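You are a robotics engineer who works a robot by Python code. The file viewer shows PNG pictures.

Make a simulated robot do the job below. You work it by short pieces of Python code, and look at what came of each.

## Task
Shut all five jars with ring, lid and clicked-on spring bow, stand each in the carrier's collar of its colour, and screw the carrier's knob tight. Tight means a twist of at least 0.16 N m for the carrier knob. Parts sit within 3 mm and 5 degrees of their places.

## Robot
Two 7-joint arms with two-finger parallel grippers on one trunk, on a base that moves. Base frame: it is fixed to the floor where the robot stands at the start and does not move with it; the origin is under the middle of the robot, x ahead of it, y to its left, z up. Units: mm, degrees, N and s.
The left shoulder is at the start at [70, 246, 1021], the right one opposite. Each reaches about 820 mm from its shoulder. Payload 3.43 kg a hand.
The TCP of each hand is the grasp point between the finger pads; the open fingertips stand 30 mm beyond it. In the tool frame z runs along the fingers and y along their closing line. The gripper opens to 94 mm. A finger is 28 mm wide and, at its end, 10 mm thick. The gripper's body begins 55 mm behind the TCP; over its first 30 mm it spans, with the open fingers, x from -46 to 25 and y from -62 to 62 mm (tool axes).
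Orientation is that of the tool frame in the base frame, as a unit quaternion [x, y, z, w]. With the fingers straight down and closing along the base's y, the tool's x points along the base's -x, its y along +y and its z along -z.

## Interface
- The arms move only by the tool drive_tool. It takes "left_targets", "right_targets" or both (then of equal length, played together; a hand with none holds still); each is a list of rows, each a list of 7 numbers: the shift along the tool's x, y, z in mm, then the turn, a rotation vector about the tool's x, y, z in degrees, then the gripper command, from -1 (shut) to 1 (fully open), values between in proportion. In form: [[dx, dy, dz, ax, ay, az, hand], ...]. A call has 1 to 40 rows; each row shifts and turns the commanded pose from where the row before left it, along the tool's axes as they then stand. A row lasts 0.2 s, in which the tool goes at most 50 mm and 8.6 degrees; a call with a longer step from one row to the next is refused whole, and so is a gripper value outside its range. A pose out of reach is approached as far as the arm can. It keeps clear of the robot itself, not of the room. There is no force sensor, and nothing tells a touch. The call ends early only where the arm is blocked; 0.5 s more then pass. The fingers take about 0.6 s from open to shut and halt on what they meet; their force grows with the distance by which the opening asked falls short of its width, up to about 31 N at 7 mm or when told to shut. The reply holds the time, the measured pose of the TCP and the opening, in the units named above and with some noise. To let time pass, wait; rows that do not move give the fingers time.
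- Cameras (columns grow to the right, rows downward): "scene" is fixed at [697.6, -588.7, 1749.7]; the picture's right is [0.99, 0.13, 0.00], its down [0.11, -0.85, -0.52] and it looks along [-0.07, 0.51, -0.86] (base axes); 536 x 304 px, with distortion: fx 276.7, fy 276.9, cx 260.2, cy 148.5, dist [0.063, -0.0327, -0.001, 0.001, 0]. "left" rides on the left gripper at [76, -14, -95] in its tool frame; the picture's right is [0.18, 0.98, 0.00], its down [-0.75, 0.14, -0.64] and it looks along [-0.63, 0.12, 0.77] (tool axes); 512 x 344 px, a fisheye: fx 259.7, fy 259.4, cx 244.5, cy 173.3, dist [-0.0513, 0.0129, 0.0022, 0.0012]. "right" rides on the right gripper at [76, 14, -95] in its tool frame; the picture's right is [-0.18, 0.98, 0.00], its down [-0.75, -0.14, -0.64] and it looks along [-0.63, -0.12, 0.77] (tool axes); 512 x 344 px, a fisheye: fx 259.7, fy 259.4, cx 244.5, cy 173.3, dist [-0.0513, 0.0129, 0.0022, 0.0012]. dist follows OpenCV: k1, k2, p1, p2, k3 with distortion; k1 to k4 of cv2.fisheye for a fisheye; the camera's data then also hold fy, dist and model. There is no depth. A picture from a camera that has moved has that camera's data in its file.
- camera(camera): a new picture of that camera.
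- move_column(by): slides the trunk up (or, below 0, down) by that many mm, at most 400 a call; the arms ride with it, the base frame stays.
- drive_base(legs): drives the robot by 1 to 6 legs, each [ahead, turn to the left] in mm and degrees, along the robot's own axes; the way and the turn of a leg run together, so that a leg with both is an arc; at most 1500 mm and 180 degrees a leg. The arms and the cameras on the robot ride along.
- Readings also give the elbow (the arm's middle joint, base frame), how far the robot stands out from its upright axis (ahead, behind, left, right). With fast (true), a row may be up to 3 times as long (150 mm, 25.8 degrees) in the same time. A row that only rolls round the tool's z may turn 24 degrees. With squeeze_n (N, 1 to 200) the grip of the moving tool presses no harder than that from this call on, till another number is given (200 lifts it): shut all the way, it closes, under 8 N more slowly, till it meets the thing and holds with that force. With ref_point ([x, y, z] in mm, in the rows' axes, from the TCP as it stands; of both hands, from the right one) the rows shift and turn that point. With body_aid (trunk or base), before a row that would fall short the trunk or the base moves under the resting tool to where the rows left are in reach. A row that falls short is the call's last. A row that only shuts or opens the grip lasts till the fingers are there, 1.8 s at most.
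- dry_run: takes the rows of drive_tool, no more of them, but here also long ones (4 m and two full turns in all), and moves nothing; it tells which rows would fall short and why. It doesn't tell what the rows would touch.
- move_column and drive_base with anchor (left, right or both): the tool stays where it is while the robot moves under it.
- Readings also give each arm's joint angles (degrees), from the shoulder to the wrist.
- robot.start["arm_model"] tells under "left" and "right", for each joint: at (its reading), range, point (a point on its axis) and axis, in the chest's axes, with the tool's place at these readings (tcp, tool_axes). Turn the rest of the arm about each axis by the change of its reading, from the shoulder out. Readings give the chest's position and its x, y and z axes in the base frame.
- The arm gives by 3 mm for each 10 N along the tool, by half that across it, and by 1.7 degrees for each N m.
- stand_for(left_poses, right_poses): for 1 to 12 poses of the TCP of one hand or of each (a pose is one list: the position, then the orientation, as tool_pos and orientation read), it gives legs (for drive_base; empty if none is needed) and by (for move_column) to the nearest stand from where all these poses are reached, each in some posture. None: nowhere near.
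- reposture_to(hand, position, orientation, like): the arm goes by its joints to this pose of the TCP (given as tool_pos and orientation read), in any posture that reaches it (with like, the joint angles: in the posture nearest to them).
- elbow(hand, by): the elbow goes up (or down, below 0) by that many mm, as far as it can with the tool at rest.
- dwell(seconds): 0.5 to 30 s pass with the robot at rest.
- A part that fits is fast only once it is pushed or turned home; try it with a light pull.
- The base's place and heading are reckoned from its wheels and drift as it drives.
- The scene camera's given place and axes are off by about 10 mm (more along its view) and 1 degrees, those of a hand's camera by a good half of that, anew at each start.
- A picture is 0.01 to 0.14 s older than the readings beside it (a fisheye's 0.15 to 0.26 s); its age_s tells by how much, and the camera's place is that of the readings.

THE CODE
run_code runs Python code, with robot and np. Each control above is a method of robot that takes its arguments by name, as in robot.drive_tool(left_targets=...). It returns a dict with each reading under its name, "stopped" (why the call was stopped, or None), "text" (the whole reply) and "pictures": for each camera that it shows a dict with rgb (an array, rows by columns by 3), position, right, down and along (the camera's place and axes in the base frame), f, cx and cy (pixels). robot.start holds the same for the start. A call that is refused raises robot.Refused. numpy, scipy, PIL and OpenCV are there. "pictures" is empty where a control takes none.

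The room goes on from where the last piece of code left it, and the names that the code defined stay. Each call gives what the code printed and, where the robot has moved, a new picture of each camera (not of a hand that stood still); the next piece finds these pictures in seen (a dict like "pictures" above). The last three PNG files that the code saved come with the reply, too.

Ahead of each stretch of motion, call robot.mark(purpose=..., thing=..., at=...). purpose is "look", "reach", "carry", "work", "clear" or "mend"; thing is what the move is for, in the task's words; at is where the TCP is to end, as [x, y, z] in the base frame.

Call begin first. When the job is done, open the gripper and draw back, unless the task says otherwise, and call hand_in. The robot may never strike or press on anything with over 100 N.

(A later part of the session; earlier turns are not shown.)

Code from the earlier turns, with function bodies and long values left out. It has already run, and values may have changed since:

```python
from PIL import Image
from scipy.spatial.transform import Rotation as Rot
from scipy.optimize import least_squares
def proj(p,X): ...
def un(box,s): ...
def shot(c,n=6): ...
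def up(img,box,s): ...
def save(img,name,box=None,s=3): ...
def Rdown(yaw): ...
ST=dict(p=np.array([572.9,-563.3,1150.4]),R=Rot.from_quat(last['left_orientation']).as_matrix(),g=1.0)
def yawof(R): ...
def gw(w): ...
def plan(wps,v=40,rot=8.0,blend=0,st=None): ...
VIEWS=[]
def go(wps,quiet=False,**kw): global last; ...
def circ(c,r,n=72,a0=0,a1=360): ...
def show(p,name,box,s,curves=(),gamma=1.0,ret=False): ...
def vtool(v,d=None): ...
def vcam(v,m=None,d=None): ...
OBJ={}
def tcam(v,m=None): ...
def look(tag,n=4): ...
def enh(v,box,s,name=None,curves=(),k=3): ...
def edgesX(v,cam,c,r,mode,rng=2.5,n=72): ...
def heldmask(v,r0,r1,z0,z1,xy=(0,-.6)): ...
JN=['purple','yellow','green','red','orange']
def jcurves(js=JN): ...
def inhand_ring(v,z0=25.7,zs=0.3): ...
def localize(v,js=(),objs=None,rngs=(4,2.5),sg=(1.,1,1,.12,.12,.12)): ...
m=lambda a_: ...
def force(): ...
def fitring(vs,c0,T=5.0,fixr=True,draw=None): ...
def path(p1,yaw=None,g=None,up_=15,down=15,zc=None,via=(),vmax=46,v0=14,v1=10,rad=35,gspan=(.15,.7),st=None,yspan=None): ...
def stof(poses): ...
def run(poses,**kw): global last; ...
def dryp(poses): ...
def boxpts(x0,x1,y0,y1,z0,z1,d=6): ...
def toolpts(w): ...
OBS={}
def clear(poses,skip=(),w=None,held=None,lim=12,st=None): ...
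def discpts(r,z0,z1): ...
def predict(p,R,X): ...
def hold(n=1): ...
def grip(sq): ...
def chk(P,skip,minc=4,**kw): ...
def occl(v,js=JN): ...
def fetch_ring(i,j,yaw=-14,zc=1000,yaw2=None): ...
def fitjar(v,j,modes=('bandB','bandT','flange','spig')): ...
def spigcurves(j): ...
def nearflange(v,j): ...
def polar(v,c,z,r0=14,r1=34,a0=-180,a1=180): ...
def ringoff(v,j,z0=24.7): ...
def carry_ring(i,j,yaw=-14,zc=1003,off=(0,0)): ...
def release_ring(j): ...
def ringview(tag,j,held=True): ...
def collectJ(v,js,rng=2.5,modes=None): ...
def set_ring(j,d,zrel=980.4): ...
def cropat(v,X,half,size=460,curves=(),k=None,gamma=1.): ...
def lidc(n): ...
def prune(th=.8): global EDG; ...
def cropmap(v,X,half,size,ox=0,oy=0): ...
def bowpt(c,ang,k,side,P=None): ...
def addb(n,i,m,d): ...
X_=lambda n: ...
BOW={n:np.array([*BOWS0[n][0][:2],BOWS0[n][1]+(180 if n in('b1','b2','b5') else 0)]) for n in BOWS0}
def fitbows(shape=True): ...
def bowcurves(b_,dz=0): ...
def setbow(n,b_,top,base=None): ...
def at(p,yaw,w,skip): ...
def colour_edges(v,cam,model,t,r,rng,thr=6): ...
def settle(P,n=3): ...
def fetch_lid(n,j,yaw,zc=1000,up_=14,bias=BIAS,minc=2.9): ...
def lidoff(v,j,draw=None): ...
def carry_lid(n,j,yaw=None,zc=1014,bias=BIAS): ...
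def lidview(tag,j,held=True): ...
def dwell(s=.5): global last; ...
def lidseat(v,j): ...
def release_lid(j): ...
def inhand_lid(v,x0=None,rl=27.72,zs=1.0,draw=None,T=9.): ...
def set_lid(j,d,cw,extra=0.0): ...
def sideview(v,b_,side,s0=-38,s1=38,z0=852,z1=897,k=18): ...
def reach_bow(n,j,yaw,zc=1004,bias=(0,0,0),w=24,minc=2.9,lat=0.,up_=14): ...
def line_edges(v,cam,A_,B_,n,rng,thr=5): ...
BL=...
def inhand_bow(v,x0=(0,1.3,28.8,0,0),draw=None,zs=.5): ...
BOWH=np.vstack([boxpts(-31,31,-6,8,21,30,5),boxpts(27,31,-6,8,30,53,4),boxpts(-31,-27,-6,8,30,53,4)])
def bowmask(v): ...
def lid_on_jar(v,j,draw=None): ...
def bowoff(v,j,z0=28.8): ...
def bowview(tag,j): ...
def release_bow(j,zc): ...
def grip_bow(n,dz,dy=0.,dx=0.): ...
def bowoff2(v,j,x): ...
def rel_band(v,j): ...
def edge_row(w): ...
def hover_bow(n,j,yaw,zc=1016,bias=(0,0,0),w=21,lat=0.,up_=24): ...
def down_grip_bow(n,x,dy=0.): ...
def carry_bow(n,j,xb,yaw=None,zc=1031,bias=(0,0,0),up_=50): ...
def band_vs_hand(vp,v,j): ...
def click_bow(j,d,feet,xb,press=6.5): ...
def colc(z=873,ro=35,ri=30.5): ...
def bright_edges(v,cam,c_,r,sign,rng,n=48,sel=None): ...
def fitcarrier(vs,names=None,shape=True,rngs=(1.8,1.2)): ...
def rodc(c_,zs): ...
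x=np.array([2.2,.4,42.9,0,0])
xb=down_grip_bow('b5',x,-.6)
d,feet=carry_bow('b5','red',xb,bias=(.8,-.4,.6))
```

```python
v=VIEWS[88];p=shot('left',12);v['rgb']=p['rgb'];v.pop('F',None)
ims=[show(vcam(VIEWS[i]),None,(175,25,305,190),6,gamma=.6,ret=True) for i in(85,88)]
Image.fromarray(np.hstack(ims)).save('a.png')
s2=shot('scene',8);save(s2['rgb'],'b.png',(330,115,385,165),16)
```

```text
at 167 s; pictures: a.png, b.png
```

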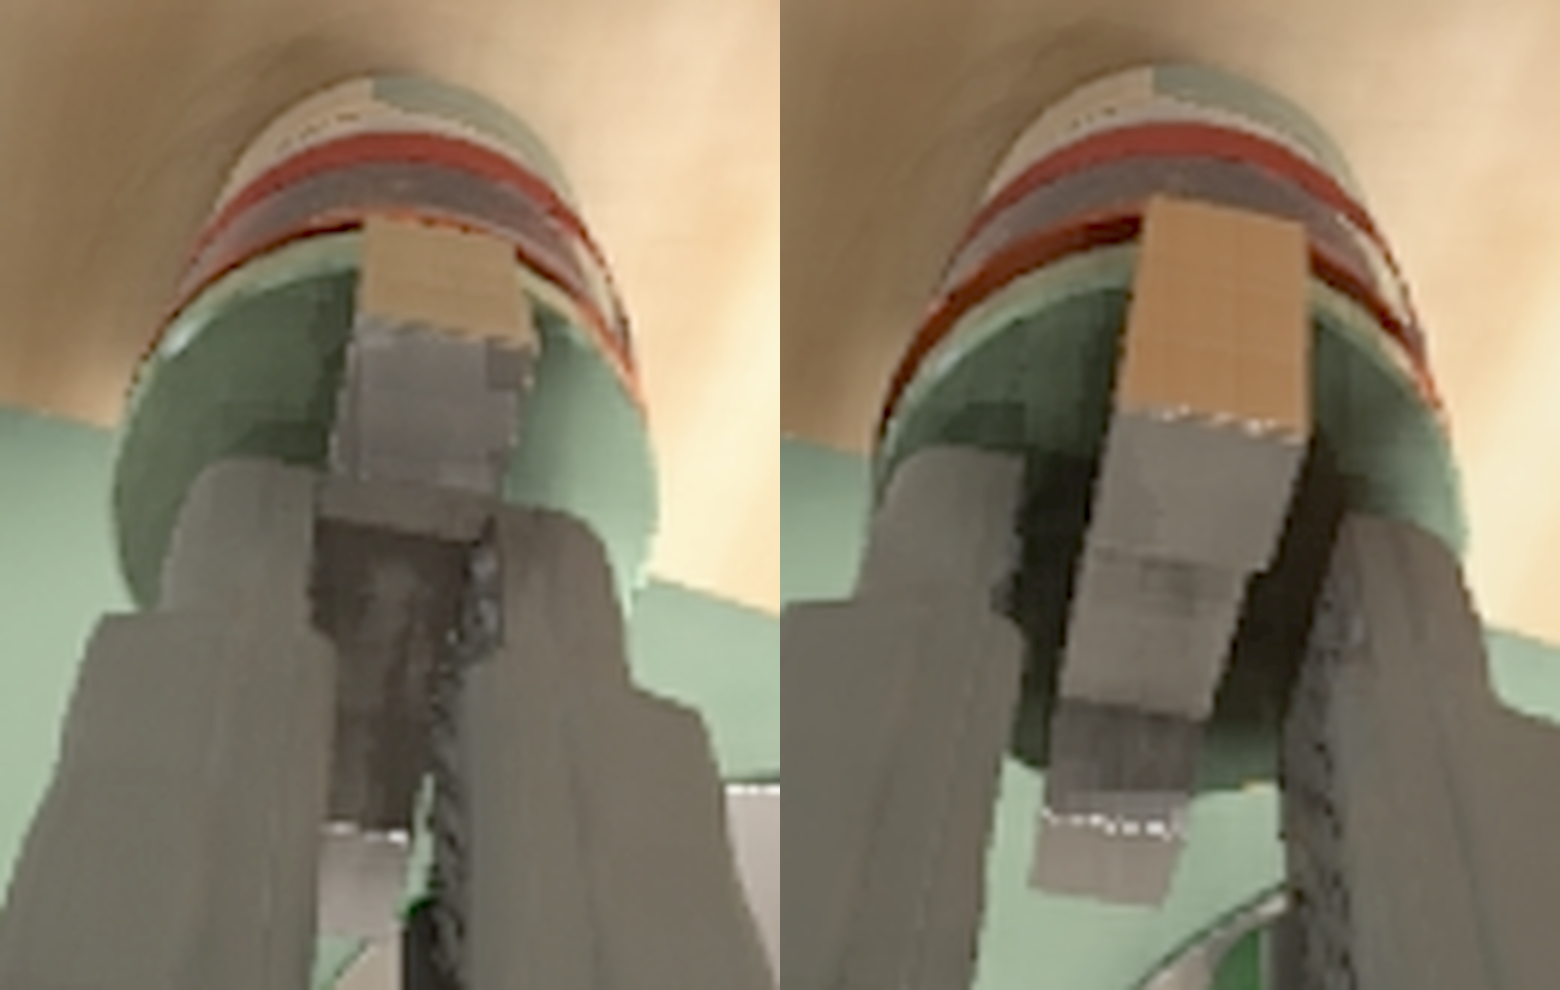

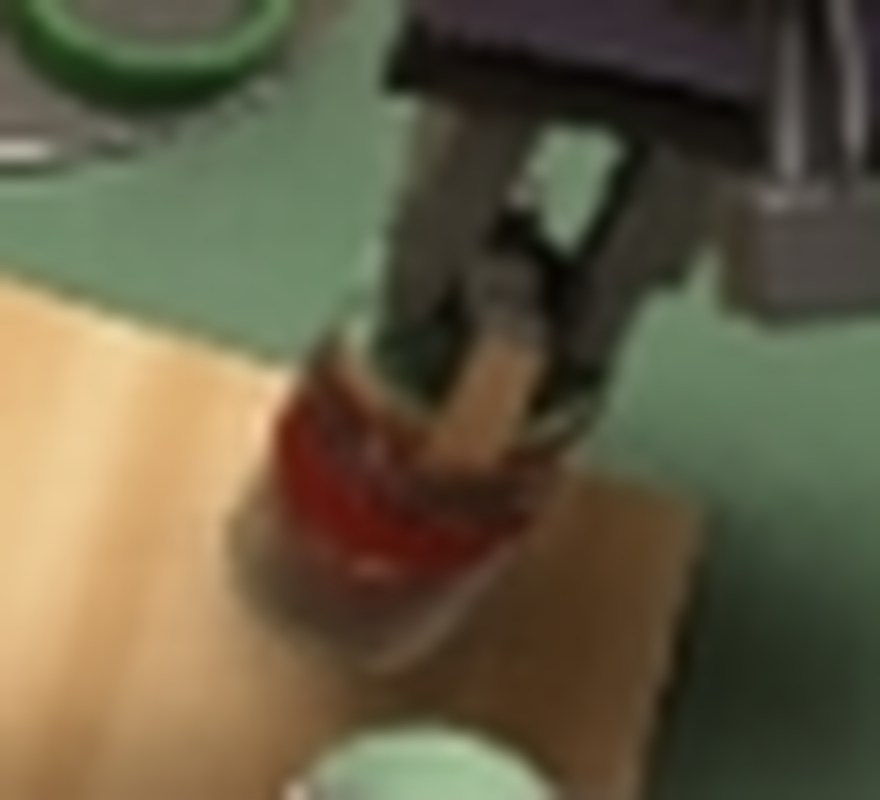

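```python
m=un((175,25),6);mm=lambda u,w:m(u-780,w)
pts=[((30.5,-6.5,24.4),(1148,196)),((30.5,6.5,24.4),(1307,224)),((30.9,-6.5,-7.9),(1113,410)),((30.9,6.5,-7.9),(1308,437)),((17.3,6.5,-7.9),(1262,572)),((-9.9,-6.5,0),(1058,695)),((-9.9,6.5,0),(1212,718)),((-17.3,-6.5,-7.9),(1046,812)),((-17.3,6.5,-7.9),(1186,828)),((-30.9,-6.5,-7.9),(1029,886)),((-30.9,6.5,-7.9),(1162,905))]
cam=tcam(v);Pm=np.array([p_[0] for p_ in pts]);Qm=np.array([mm(*p_[1]) for p_ in pts])
tf=lambda x,P:np.array(P)@Rot.from_euler('yxz',x[3:6],degrees=True).as_matrix().T+x[:3]
g=least_squares(lambda x:(proj(cam,tf(x,Pm))-Qm).ravel(),[0,1,24,10,0,0],loss='soft_l1',f_scale=.5);xb2=g.x;print(xb2,np.abs(g.fun).mean())
tp,Rt=vtool(v);W=lambda P:tp+np.array(P)@Rt.T
print('jar axis in tool',Rt.T@(np.r_[OBJ['Jred'],960]-tp))
for nm,P_ in dict(nearfoot=(29,0,24.4),farfoot=(-29,0,24.4),dipnear=(10,0,1.9),dipfar=(-10,0,1.9)).items():print(nm,'tool',tf(xb2,P_),'z',W(tf(xb2,P_))[2])
# lid top edge and ring outer edge by hand-picked points
lt=[mm(*q_) for q_ in[(888,470),(920,400),(965,345),(1020,305),(1090,280),(1330,312),(1390,360),(1435,420),(1460,490),(1467,540),(1270,788),(1220,792),(1020,765)]]
def fitdisc(qs,r,x0,wz=0.):
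    def fr(x):
        Rr=Rot.from_euler('yx',x[3:5],degrees=True).as_matrix();C=proj(cam,circ([0,0,0],r,1441)@Rr.T+x[:3])
        return np.r_[[np.sqrt(((C-q_)**2).sum(1).min()+.01) for q_ in qs],x[4]*.1]
    g=least_squares(fr,x0,diff_step=None,x_scale=1,method='lm');return g.x,np.abs(g.fun).mean()
for t0_ in(0,5):
    xl,e=fitdisc(lt,27.5,[4,1.,33,t0_,0.1]);print('lid',xl,e,W(xl[:3]))
cs=[circ([*OBJ['Jred'],z],r,72) for z,r in((961.7,27.7),(952.9,27.7),(949.3,27.9))]
Image.fromarray(np.hstack([show(vcam(v),None,(180,35,300,170),7,cs,gamma=.55,ret=True),show(cam,None,(180,35,300,170),7,[circ([0,0,0],27.5,72)@Rot.from_euler('yx',xl[3:5],degrees=True).as_matrix().T+xl[:3],tf(xb2,Pm)],gamma=.55,ret=True)])).save('a.png')
```

```text
[ 0.06  0.8  26.88 16.57  0.19 -0.01] 0.5708393144674789
jar axis in tool [ 5.21  1.04 36.17]
nearfoot tool [34.82  0.75 42.  ] z 953.8705031834478
farfoot tool [-20.77   0.7   58.54] z 937.9024339910794
dipnear tool [10.19  0.8  25.85] z 970.2699884209816
dipfar tool [-8.98  0.79 31.55] z 964.7637576649925
lid [ 3.52  1.86 36.65 -2.92 -0.63] 0.2679584380857715 [960.44 -38.05 959.54]
lid [ 3.53  1.86 36.61 -2.85 -0.66] 0.26843798270162483 [960.43 -38.06 959.58]
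at 167 s; pictures: a.png
```

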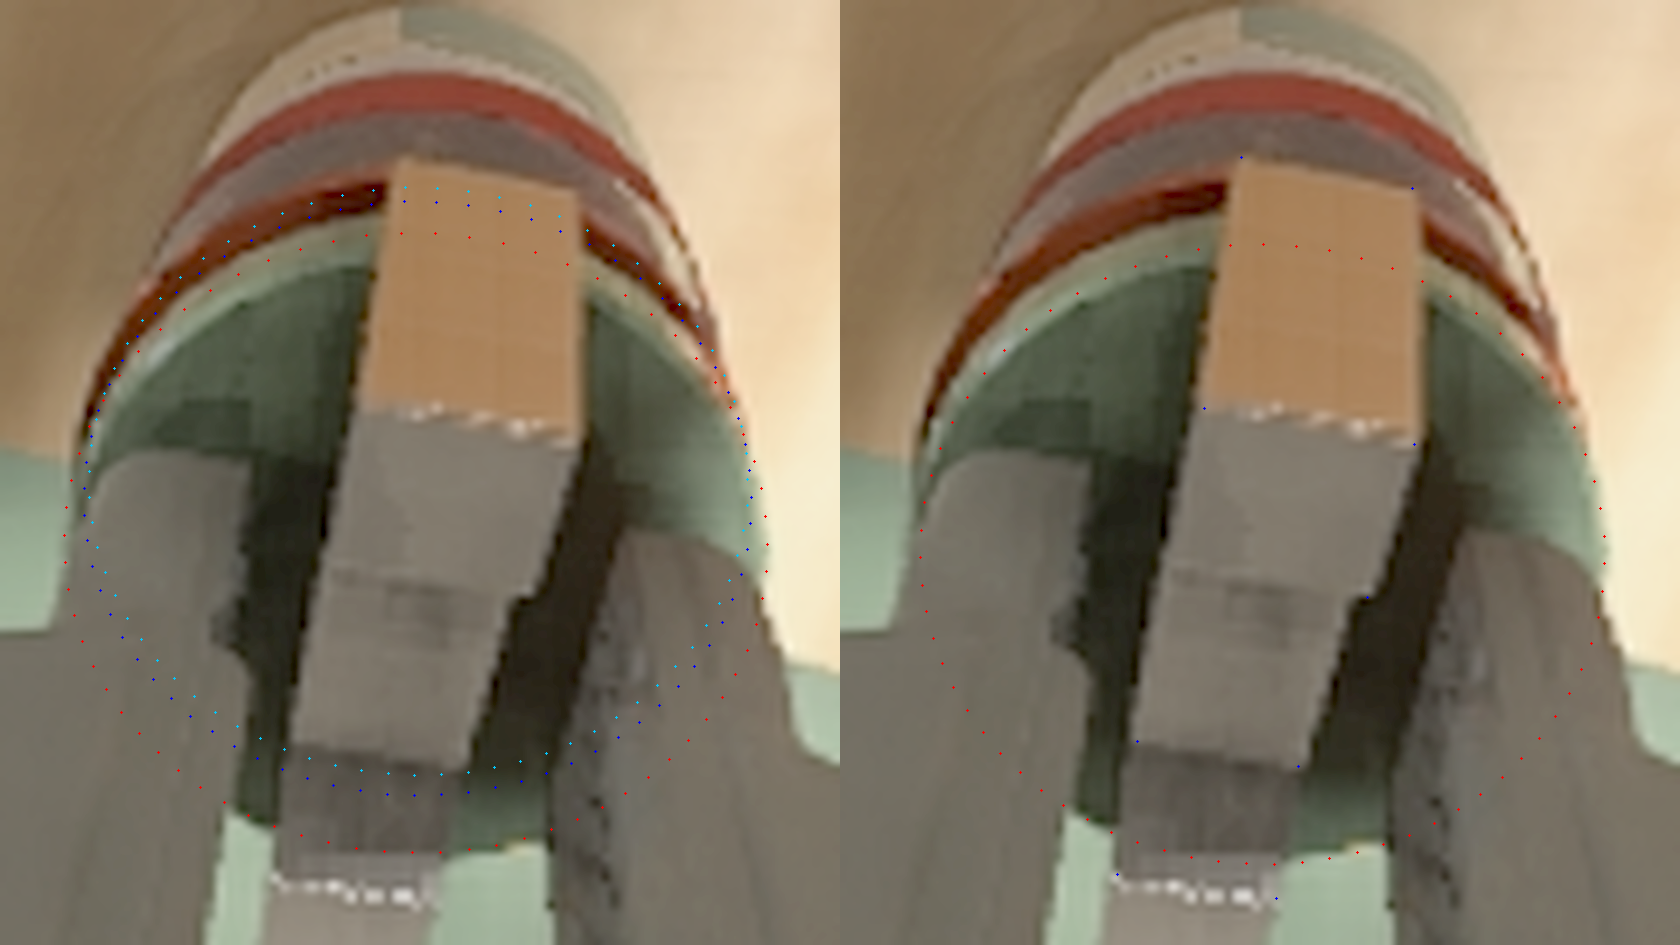

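```python
R0_=ST['R'].copy();p0=ST['p'].copy();R1_=R0_@Rot.from_euler('y',16.5,degrees=True).as_matrix()
c_b=p0+R0_@np.array([0.06,1.0,26.9]);p1=c_b-R1_@np.array([0,1.2,28.4])
def about(pt,pa,Ra,Rb,n,shift=np.zeros(3),g=None):
    rv=Rot.from_matrix(Ra.T@Rb).as_rotvec();loc=Ra.T@(pt-pa);out=[]
    for s in np.arange(1,n+1)/n:
        R=Ra@Rot.from_rotvec(rv*s).as_matrix();out.append((pt+shift*s-R@loc,R,ST['g'] if g is None else g))
    return out
P=about(c_b,p0,R0_,R1_,3,p1-(c_b-R1_@(R0_.T@(c_b-p0))));print(P[-1][0]-p1,dryp(P))
robot.mark(purpose="mend",thing="spring bow askew on the red jar",at=p1.tolist())
run(settle(P,3));v=look('b5 realigned',4);x=inhand_bow(v,zs=1.5,draw='a.png');print(x)
```

```text
[0. 0. 0.] every row is in reach
t 168.2 cmd [963.35 -28.26 994.29] yaw 81.7 err [ 0.35 -1.64  2.61] [ 0.2   0.06 -0.26] w 26.1 q [133  41 -63  68  70 -83  76] chest [176.2, -101.7, 1192.3] fk [ 0.33 -1.68  2.83]
view 89 b5 realigned cam-cmd [-0.39 -0.73  2.96] [ 0.23 -0.07 -0.18] fk-cmd [ 0.33 -1.68  2.83]
(array([-0.07,  1.12, 27.71, -0.89, -0.12]), [0.1, 0.2, -0.1, -0.2, 0.9, 0.2, -0.5, -0.6, 0.8])
at 168 s; pictures: scene, left, a.png
```

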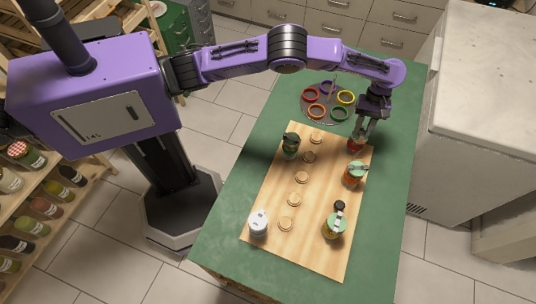

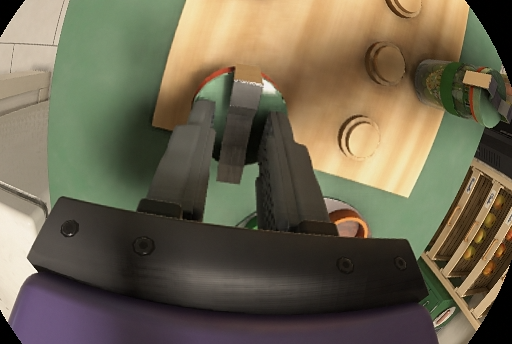

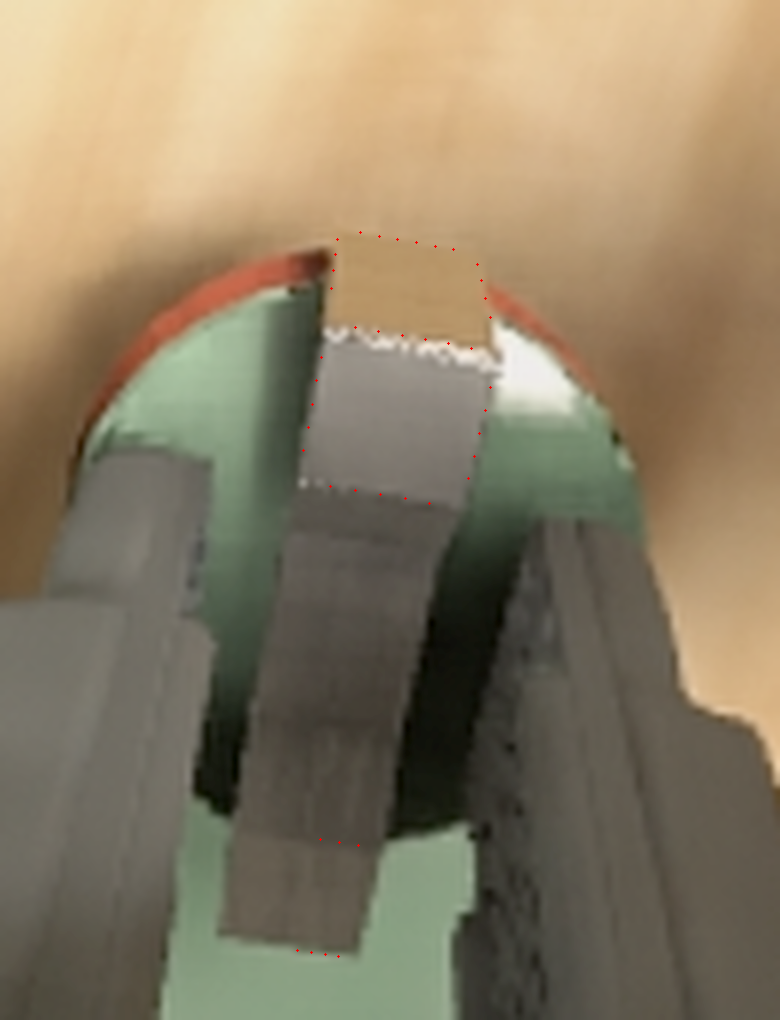

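```python
q=ST['p']+ST['R']@[0,0,-.6];go([(q,None,gw(19))]);grip(200)
v=look('b5 regripped',3);v['held']='bow';xb,r=inhand_bow(v,zs=1.5);print('in hand',xb,r)
nf=ST['p']+ST['R']@[29,1.2,52.7];ex=-Rdown(81.7)[:,0]
P=about(nf,ST['p'],ST['R'],Rdown(81.7),5,ex*1.0+[0,0,1.5]);P+=path(P[-1][0]+[0,0,15],up_=0,down=0,v0=4,v1=5,vmax=6,st=stof(P));print(P[-1][0],dryp(P))
run(settle(P,3))
v=look('bow lifted red',6);v['held']='bow';bowmask(v);occl(v);localize(v,[k for k in JN if k!='red']);fitjar(v,'red',('bandB',));print(inhand_bow(v,xb))
cs=[circ([*OBJ['Jred'],z],r,72) for z,r in((961.7,27.7),(952.9,27.7),(949.3,27.9))]
show(vcam(v),'a.png',(180,35,300,170),8,cs,gamma=.6)
```

```text
t 168.8 cmd [963.37 -28.09 994.86] err [-0.27 -0.51  3.84] rot [ 0.2   0.06 -0.26] w 19.3 q [133  41 -64  68  70 -83  76] cz 1192.3
t 169.4 cmd [963.37 -28.09 994.86] yaw 81.7 err [-0.37 -0.31  3.94] [ 0.2   0.06 -0.26] w 13.3 q [133  41 -64  68  70 -83  77] chest [176.0, -101.4, 1192.4] fk [ 0.44 -1.06  3.45]
view 90 b5 regripped cam-cmd [-0.3  -1.25  2.85] [ 0.2  -0.06 -0.34] fk-cmd [ 0.44 -1.06  3.45]
in hand [-0.74  1.35 28.29 -0.93  0.18] [0.1, 0.2, -0.1, -0.3, 0.8, 0.2, -0.6, -0.9, 0.6]
[ 961.55  -40.73 1021.77] every row is in reach
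t 171.7 cmd [ 961.55  -40.73 1021.77] yaw 81.7 err [ 1.35 -0.97  1.03] [ 0.24 -0.1  -0.14] w 13.3 q [127  28 -66  73  64 -78  81] chest [176.3, -101.4, 1192.3] fk [ 0.87 -0.38  2.71]
view 91 bow lifted red cam-cmd [0.63 0.48 2.03] [ 0.3  -0.08 -0.06] fk-cmd [ 0.87 -0.38  2.71]
loc bow lifted red tool [ 962.54  -39.41 1023.27] tool-cmd [0.99 1.33 1.5 ] n 113 med 0.38
jar red [961.09 -39.58] [('bandB_z', 24, np.float64(-0.0))]
(array([-0.59,  0.98, 28.08, -0.31,  0.03]), [0.3, 1.1, -0.4, 0.3, 0.1, 0.7, -1.1, -0.6, 0.8])
at 172 s; pictures: scene, left, a.png
```

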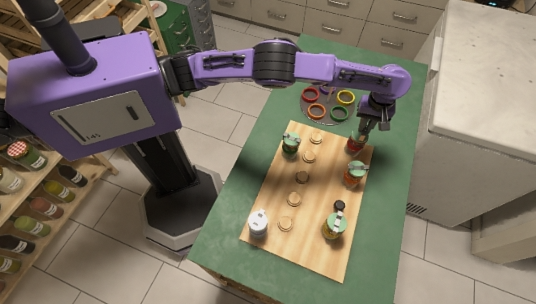

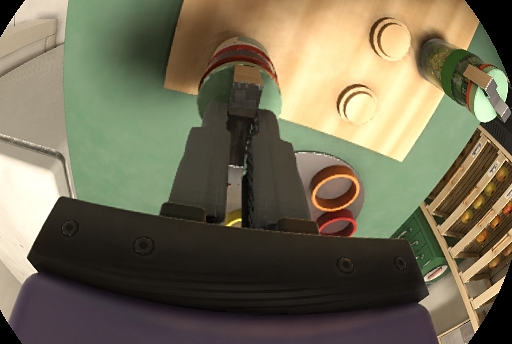

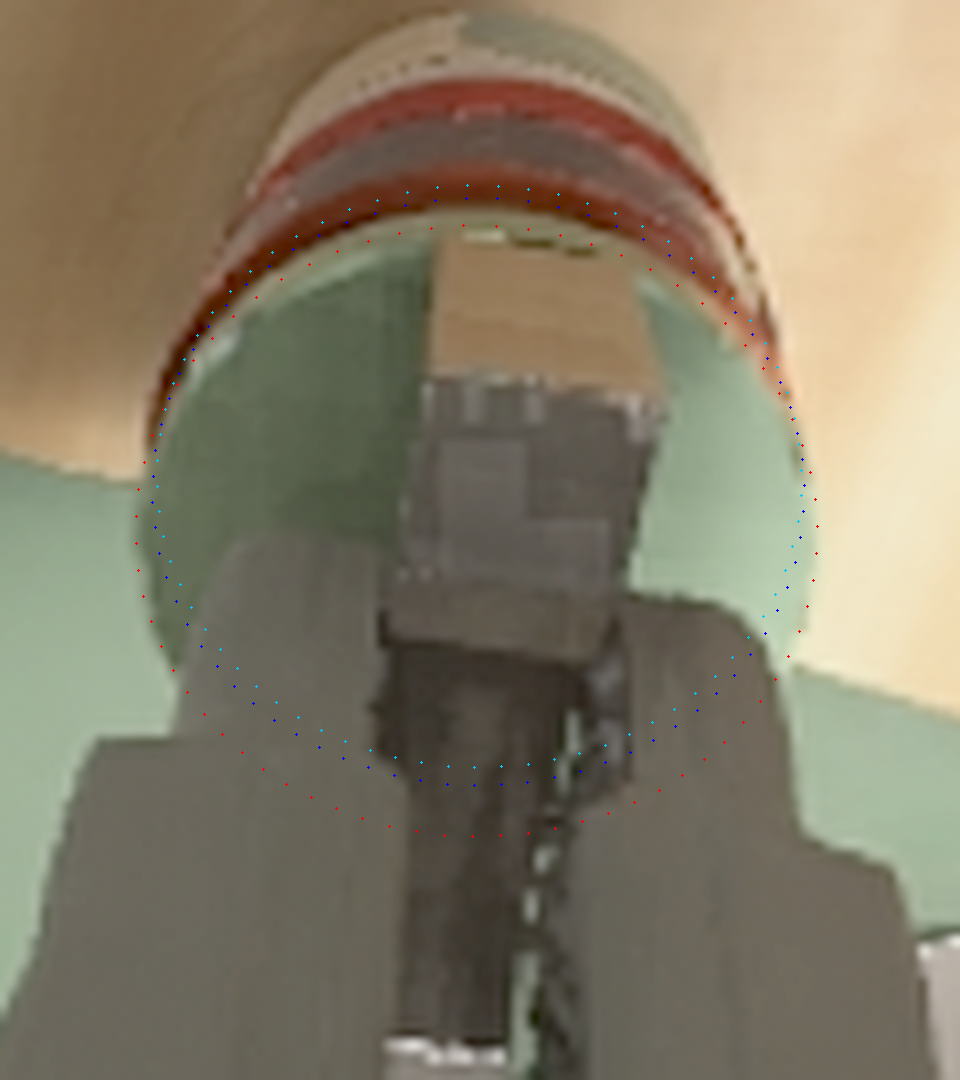

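```python
OBS['red']=(*OBJ['Jred'],28.2,962.5);OBS['red#band']=(*OBJ['Jred'],29.5,925)
R=Rdown(-8);tgt=np.r_[OBJ['Jred'],1020.5]-R@[xb[0],xb[1],0]-[.9,0,0]
robot.mark(purpose="mend",thing="spring bow onto the red jar, crosswise",at=[tgt[0],tgt[1],993.])
P=plan([(tgt,-8,None)],rot=8.2);chk(P,[],w=13.3,held=BOWH,minc=2.2);run(settle(P,3))
v=look('bow across red',8);v['held']='bow';bowmask(v);occl(v);localize(v,[k for k in JN if k!='red']);fitjar(v,'red',('bandB',));print(inhand_bow(v,xb))
cs=[circ([*OBJ['Jred'],z],r,72) for z,r in((961.7,27.7),(952.9,27.7),(949.3,27.9))]
show(vcam(v),'a.png',(180,35,300,150),10,cs,gamma=.65)
```

```text
rows 11 clear {('red', 'held'): (5.0, [959.0, -41.0, 1020.0]), ('Bred', 'held'): (-4.5, [961.0, -41.0, 1022.0])} every row is in reach
Traceback (most recent call last):
  File "code93", line 5, in <module>
    P=plan([(tgt,-8,None)],rot=8.2);chk(P,[],w=13.3,held=BOWH,minc=2.2);run(settle(P,3))
                                    ~~~^^^^^^^^^^^^^^^^^^^^^^^^^^^^^^^^
  File "code36", line 7, in chk
    assert d=='every row is in reach' and all(v[0]>=minc for v in c_.values())
           ^^^^^^^^^^^^^^^^^^^^^^^^^^^^^^^^^^^^^^^^^^^^^^^^^^^^^^^^^^^^^^^^^^^
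AssertionError
at 172 s; pictures: scene
```

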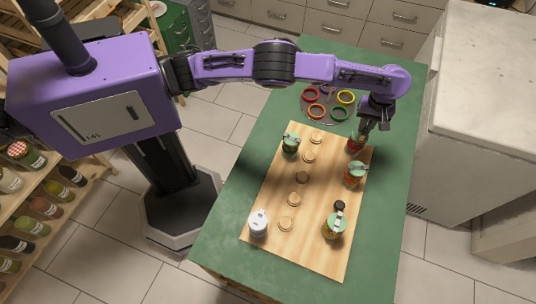

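```python
import inspect
for k in [k for k in OBS if k.startswith('Bred')]: del OBS[k]
print(OBS)
print(ST)
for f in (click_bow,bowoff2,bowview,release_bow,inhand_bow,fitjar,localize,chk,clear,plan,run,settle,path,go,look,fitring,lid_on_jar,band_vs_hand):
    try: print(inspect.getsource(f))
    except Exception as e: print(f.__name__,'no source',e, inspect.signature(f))
```

```text
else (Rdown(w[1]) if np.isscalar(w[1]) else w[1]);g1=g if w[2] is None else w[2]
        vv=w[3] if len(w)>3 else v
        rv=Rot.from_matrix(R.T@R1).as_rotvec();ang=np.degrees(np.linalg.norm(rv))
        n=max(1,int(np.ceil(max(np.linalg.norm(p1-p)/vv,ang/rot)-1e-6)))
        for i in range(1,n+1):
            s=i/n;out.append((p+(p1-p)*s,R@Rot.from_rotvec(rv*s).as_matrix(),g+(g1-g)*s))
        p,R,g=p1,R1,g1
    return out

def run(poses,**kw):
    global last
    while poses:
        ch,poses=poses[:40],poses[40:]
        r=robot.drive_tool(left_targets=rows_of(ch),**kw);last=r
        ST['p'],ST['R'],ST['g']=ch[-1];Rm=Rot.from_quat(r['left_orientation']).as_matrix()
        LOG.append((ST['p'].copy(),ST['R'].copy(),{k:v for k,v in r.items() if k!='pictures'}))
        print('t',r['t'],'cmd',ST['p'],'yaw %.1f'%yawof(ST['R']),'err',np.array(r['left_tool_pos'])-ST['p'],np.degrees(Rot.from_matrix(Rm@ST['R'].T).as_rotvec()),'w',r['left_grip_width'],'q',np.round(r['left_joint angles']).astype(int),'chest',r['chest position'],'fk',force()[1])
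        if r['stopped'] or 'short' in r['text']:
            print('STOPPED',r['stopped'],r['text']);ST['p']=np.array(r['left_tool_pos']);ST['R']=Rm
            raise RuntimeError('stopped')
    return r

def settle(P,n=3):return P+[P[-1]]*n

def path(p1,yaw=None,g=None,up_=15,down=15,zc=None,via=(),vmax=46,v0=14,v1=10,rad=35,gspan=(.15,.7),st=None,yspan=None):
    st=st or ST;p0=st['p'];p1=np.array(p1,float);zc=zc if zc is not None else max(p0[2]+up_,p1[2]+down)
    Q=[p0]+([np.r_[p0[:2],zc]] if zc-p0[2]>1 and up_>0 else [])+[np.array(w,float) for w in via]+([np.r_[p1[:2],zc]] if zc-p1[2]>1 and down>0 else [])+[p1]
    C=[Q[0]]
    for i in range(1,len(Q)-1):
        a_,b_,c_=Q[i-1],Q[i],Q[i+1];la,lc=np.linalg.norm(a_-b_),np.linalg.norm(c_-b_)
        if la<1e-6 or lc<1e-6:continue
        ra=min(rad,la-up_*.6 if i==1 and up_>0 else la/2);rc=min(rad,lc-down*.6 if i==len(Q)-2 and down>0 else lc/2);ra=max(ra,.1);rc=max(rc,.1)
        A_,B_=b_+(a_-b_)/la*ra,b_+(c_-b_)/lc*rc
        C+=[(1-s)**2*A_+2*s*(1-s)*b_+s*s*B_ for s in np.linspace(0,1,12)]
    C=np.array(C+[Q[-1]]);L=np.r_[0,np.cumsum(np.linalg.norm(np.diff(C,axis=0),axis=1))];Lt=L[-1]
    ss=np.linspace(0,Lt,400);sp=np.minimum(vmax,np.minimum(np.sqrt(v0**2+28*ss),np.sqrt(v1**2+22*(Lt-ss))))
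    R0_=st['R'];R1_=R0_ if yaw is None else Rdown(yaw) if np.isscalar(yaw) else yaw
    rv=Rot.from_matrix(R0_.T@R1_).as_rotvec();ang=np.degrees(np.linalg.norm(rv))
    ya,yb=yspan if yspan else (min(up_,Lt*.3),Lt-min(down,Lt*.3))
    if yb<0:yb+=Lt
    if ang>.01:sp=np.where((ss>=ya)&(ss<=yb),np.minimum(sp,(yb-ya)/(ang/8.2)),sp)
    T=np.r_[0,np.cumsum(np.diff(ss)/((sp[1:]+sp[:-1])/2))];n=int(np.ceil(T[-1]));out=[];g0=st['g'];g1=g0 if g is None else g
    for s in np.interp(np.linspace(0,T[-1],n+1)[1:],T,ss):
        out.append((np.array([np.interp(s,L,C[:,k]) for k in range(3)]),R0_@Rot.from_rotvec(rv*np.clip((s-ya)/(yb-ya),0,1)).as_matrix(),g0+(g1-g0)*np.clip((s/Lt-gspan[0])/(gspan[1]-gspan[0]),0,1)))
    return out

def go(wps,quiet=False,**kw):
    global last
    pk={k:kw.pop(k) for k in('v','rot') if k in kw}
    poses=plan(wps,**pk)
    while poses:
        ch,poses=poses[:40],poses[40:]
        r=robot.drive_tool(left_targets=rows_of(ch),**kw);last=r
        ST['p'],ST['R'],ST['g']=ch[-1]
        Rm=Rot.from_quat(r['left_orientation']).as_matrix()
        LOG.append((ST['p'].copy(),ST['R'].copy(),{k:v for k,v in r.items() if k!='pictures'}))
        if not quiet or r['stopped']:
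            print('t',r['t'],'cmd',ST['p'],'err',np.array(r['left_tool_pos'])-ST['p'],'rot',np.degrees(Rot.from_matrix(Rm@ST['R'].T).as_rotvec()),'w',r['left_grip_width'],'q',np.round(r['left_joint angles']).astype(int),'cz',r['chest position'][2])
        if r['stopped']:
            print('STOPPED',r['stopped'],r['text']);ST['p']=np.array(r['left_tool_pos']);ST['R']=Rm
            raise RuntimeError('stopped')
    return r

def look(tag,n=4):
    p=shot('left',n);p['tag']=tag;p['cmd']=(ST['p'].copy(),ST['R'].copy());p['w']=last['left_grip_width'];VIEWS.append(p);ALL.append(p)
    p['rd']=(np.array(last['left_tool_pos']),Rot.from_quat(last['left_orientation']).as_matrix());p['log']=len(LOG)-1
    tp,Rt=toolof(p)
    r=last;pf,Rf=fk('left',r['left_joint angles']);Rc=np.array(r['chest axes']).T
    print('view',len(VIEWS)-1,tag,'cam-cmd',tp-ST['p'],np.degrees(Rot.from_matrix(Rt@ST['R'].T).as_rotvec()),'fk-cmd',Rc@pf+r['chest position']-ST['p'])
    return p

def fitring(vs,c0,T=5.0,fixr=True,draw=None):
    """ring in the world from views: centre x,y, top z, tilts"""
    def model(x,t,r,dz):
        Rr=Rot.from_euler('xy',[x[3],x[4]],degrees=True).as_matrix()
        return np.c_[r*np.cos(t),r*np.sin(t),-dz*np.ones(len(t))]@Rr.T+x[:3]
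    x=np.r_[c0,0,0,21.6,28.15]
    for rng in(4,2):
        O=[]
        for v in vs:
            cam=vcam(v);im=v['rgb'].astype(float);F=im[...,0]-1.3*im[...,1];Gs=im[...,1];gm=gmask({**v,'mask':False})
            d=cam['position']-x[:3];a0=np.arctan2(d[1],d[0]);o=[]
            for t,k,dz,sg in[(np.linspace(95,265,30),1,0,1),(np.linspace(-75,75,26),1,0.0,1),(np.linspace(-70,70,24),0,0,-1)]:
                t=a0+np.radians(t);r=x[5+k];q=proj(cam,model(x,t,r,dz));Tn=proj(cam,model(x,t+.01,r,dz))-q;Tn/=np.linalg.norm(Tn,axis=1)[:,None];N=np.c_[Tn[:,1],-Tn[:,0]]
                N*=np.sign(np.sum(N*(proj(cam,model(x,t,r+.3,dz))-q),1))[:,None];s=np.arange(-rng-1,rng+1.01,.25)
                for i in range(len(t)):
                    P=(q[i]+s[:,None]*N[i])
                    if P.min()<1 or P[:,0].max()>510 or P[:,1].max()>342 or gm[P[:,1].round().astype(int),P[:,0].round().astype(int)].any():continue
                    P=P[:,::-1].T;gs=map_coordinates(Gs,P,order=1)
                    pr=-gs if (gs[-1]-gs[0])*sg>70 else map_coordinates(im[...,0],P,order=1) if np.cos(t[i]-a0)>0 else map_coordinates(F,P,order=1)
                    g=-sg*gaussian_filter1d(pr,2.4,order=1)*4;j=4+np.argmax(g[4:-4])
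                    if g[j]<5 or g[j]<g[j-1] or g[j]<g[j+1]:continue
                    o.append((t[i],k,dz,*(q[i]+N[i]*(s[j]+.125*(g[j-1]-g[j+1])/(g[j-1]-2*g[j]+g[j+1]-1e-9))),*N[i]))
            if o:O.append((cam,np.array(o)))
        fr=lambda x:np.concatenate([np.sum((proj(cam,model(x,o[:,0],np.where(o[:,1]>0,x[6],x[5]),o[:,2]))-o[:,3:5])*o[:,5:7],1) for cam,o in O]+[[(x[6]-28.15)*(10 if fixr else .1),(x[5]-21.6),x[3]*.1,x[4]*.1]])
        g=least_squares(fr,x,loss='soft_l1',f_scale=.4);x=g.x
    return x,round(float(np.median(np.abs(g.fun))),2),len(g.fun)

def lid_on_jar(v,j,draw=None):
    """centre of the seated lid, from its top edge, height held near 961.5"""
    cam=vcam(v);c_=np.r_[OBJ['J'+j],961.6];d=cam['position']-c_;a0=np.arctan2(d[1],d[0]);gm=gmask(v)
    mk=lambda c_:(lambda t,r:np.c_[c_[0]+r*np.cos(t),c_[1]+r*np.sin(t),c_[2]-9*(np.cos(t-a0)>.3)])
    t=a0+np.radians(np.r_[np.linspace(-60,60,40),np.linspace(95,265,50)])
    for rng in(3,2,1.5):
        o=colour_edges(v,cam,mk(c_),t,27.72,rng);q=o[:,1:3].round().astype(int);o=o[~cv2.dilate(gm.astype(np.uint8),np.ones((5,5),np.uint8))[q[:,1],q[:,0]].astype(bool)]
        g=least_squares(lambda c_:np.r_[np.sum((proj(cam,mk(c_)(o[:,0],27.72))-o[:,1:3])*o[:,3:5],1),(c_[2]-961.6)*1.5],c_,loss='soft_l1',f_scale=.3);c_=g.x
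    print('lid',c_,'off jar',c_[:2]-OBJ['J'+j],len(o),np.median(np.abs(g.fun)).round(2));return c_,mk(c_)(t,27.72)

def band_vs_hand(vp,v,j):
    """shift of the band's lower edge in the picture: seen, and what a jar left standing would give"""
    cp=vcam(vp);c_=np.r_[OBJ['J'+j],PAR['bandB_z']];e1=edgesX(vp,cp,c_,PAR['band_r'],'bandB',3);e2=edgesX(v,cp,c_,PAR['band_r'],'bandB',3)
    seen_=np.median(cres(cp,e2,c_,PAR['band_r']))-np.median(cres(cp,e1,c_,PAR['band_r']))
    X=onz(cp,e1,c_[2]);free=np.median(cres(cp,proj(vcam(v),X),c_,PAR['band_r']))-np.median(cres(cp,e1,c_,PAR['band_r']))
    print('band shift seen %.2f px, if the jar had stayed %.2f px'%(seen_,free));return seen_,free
at 172 s; pictures: none, as the robot has not moved
```

```python
R=Rdown(-8);tgt=np.r_[OBJ['Jred'],1020.5]-R@[xb[0],xb[1],0]-[.9,0,0]
P=plan([(tgt,-8,None)],rot=8.2); chk(P,[],w=13.3,held=BOWH,minc=2.2)
robot.mark(purpose="mend",thing="spring bow for the red jar, turned crosswise",at=tgt.tolist())
run(settle(P,3))
v=look('bow over red 2',4);v['held']='bow';bowmask(v);occl(v);tp,Rt=localize(v,[k for k in JN if k!='red'],rngs=(5,3,2));fitjar(v,'red',('bandB',))
xb,r=inhand_bow(v,xb,zs=1.);print(xb,r)
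d,feet=bowoff2(v,'red',xb)
save(v['rgb'],'b.png',None,2)
show(vcam(v),'c.png',(170,20,320,195),6,gamma=.75)
```

```text
rows 11 clear {('red', 'held'): (5.0, [959.0, -41.0, 1020.0])} every row is in reach
t 174.6 cmd [ 959.27  -40.82 1020.5 ] yaw -8.0 err [ 0.13 -0.78  2.6 ] [ 0.11 -0.01  0.09] w 13.3 q [136  32 -61  74  49 -72  -4] chest [176.3, -101.5, 1192.4] fk [ 0.68 -1.43  2.66]
view 92 bow over red 2 cam-cmd [ 1.22 -1.48  1.62] [ 0.04 -0.16  0.14] fk-cmd [ 0.68 -1.43  2.66]
loc bow over red 2 tool [ 959.72  -41.97 1022.33] tool-cmd [ 0.45 -1.15  1.83] n 35 med 0.26
jar red [961.54 -39.85] [('bandB_z', 24, np.float64(0.04))]
[ 0.14  1.01 26.56  1.13  1.  ] [0.1, 0.3, -0.1, -0.2, 0.6, -0.1, -0.1, -0.5, -0.1]
lid [961.27 -38.69 961.66] off jar [-0.27  1.16] 23 0.18
feet centre [959.27 -41.23 971.39] correction [2.14 1.97] in tool [-1.84  2.25  0.  ]
at 175 s; pictures: scene, left, a.png, b.png, c.png
```

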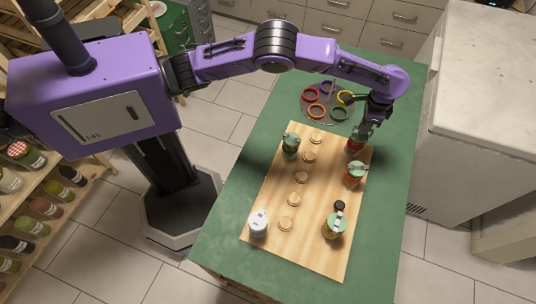

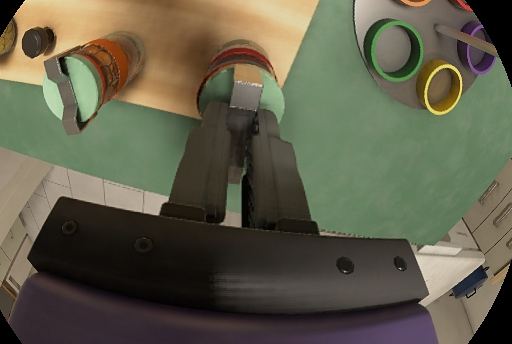

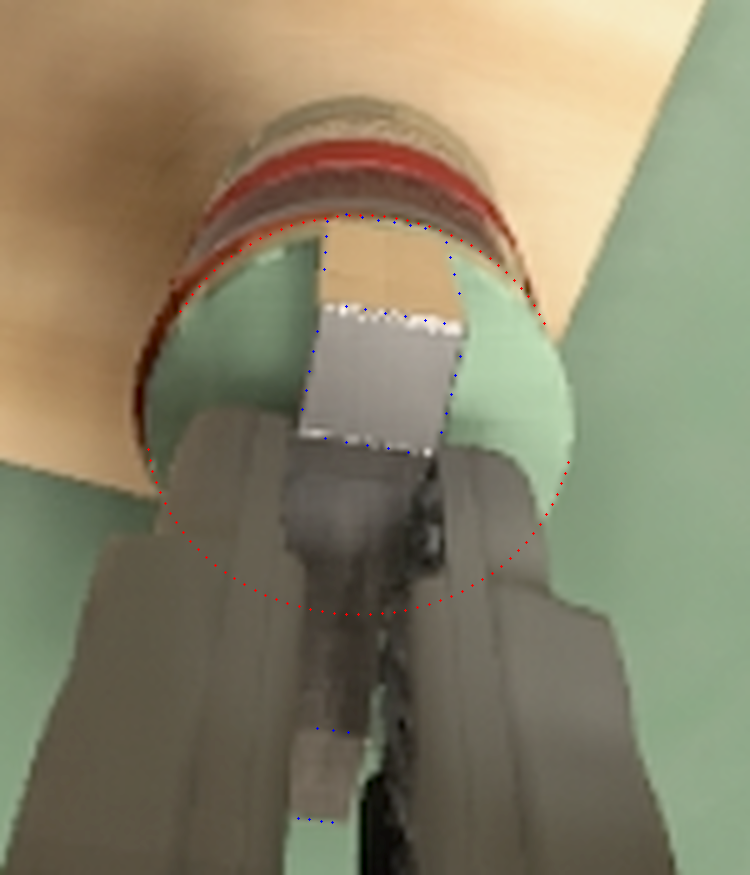

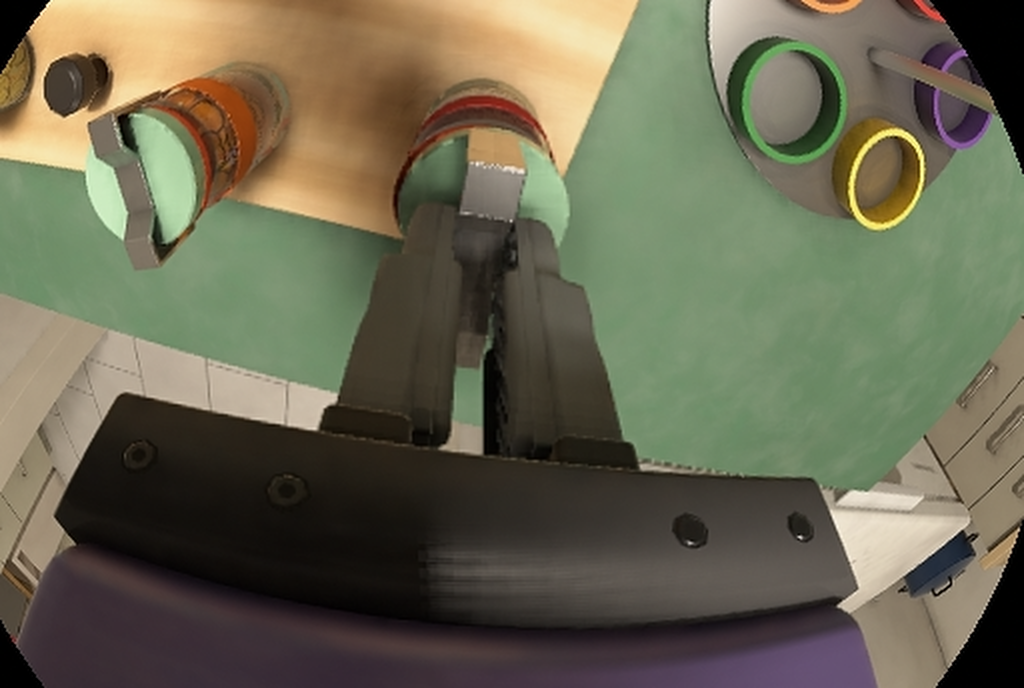

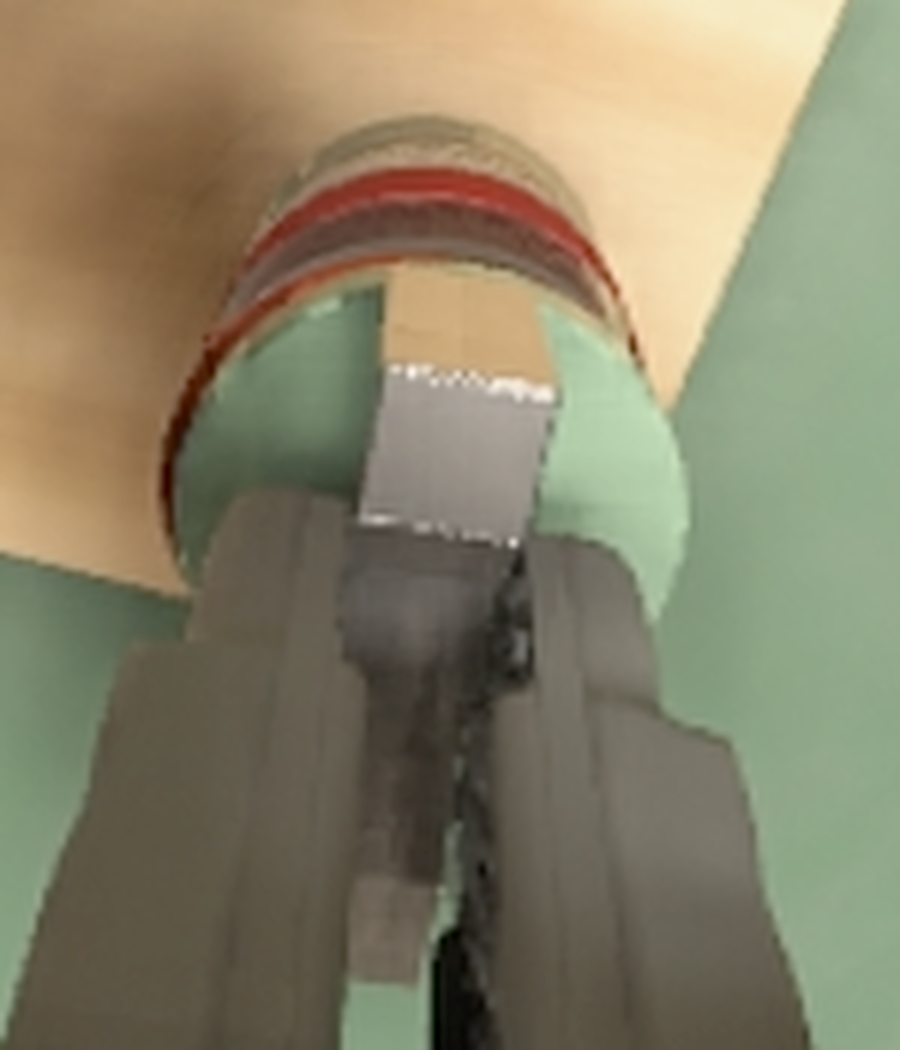

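```python
for i in range(84,93):print(i,VIEWS[i]['tag'],VIEWS[i]['cmd'][0].round(1),round(yawof(VIEWS[i]['cmd'][1])),VIEWS[i]['w'])
Image.fromarray(np.hstack([up(255*(VIEWS[i]['rgb']/255.)**.75,(190,40,300,195),6).astype(np.uint8) if False else up((255*(VIEWS[i]['rgb']/255.)**.75).astype(np.uint8),(190,40,300,195),6) for i in(91,92)])).save('a.png')
for i in (90,91,92):
    print(i,inhand_bow(VIEWS[i],[-0.6,1.0,28.1,-.3,0],zs=.5),inhand_bow(VIEWS[i],[-0.6,1.0,28.1,-.3,0],zs=1.5))
print(BL)
Image.fromarray(np.hstack([enh(VIEWS[i],(180,25,310,140),5) for i in(91,92)])).save('b.png')
```

```text
84 bow over red [ 961.7  -35.8 1018.4] 82 12.9
85 bow started red [ 962.   -36.2 1007.2] 82 12.9
86 bow pressed red [962.  -36.2 984.7] 82 13.1
87 bow pulled red [962.  -36.2 997.7] 82 13.1
88 shut red [962.  -36.2 994. ] 82 26.1
89 b5 realigned [963.4 -28.3 994.3] 82 26.1
90 b5 regripped [963.4 -28.1 994.9] 82 13.3
91 bow lifted red [ 961.5  -40.7 1021.8] 82 13.3
92 bow over red 2 [ 959.3  -40.8 1020.5] -8 13.3
90 (array([-0.69,  1.34, 28.17, -0.94,  0.19]), [0.1, 0.2, -0.1, -0.4, 0.8, 0.1, -0.6, -0.9, 0.6]) (array([-0.72,  1.35, 28.23, -0.94,  0.19]), [0.1, 0.2, -0.1, -0.3, 0.8, 0.2, -0.6, -0.9, 0.6])
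91 (array([ 1.51,  0.65, 25.05,  1.81,  0.36]), [-0.1, 1.6, -0.1, 0.1, 0.1, 0.3, -0.6, -0.2, -0.5]) (array([ 1.67,  0.63, 24.71,  1.67,  0.4 ]), [-0.0, 1.7, 0.0, 0.8, -0.1, 0.2, -0.5, -0.2, -0.6])
92 (array([ 0.06,  1.03, 26.71,  1.09,  0.92]), [-0.0, 0.2, -0.1, -0.1, 0.7, -0.1, -0.1, -0.5, -0.1]) (array([ 0.2 ,  1.  , 26.45,  1.08,  1.05]), [0.1, -0.4, 0.0, -0.2, 0.6, -0.1, -0.1, -0.5, -0.2])
[((30.5, -4.5, 24.4), (30.5, 4.5, 24.4), 6, 1), ((30.9, -4.5, -7.9), (30.9, 4.5, -7.9), 6, 0.3), ((17.3, -4, -7.9), (17.3, 4, -7.9), 5, 1), ((-30.9, 1, -7.9), (-30.9, 5, -7.9), 4, 1), ((-17.3, 1, -7.9), (-17.3, 4.5, -7.9), 3, 1), ((28, -6.6, -7.9), (20, -6.6, -7.9), 5, 0.7), ((28, 6.6, -7.9), (20, 6.6, -7.9), 5, 0.7), ((30.8, -6.6, 2), (30.6, -6.6, 20), 4, 0.5), ((30.8, 6.6, 2), (30.6, 6.6, 20), 4, 0.5)]
at 175 s; pictures: a.png, b.png
```

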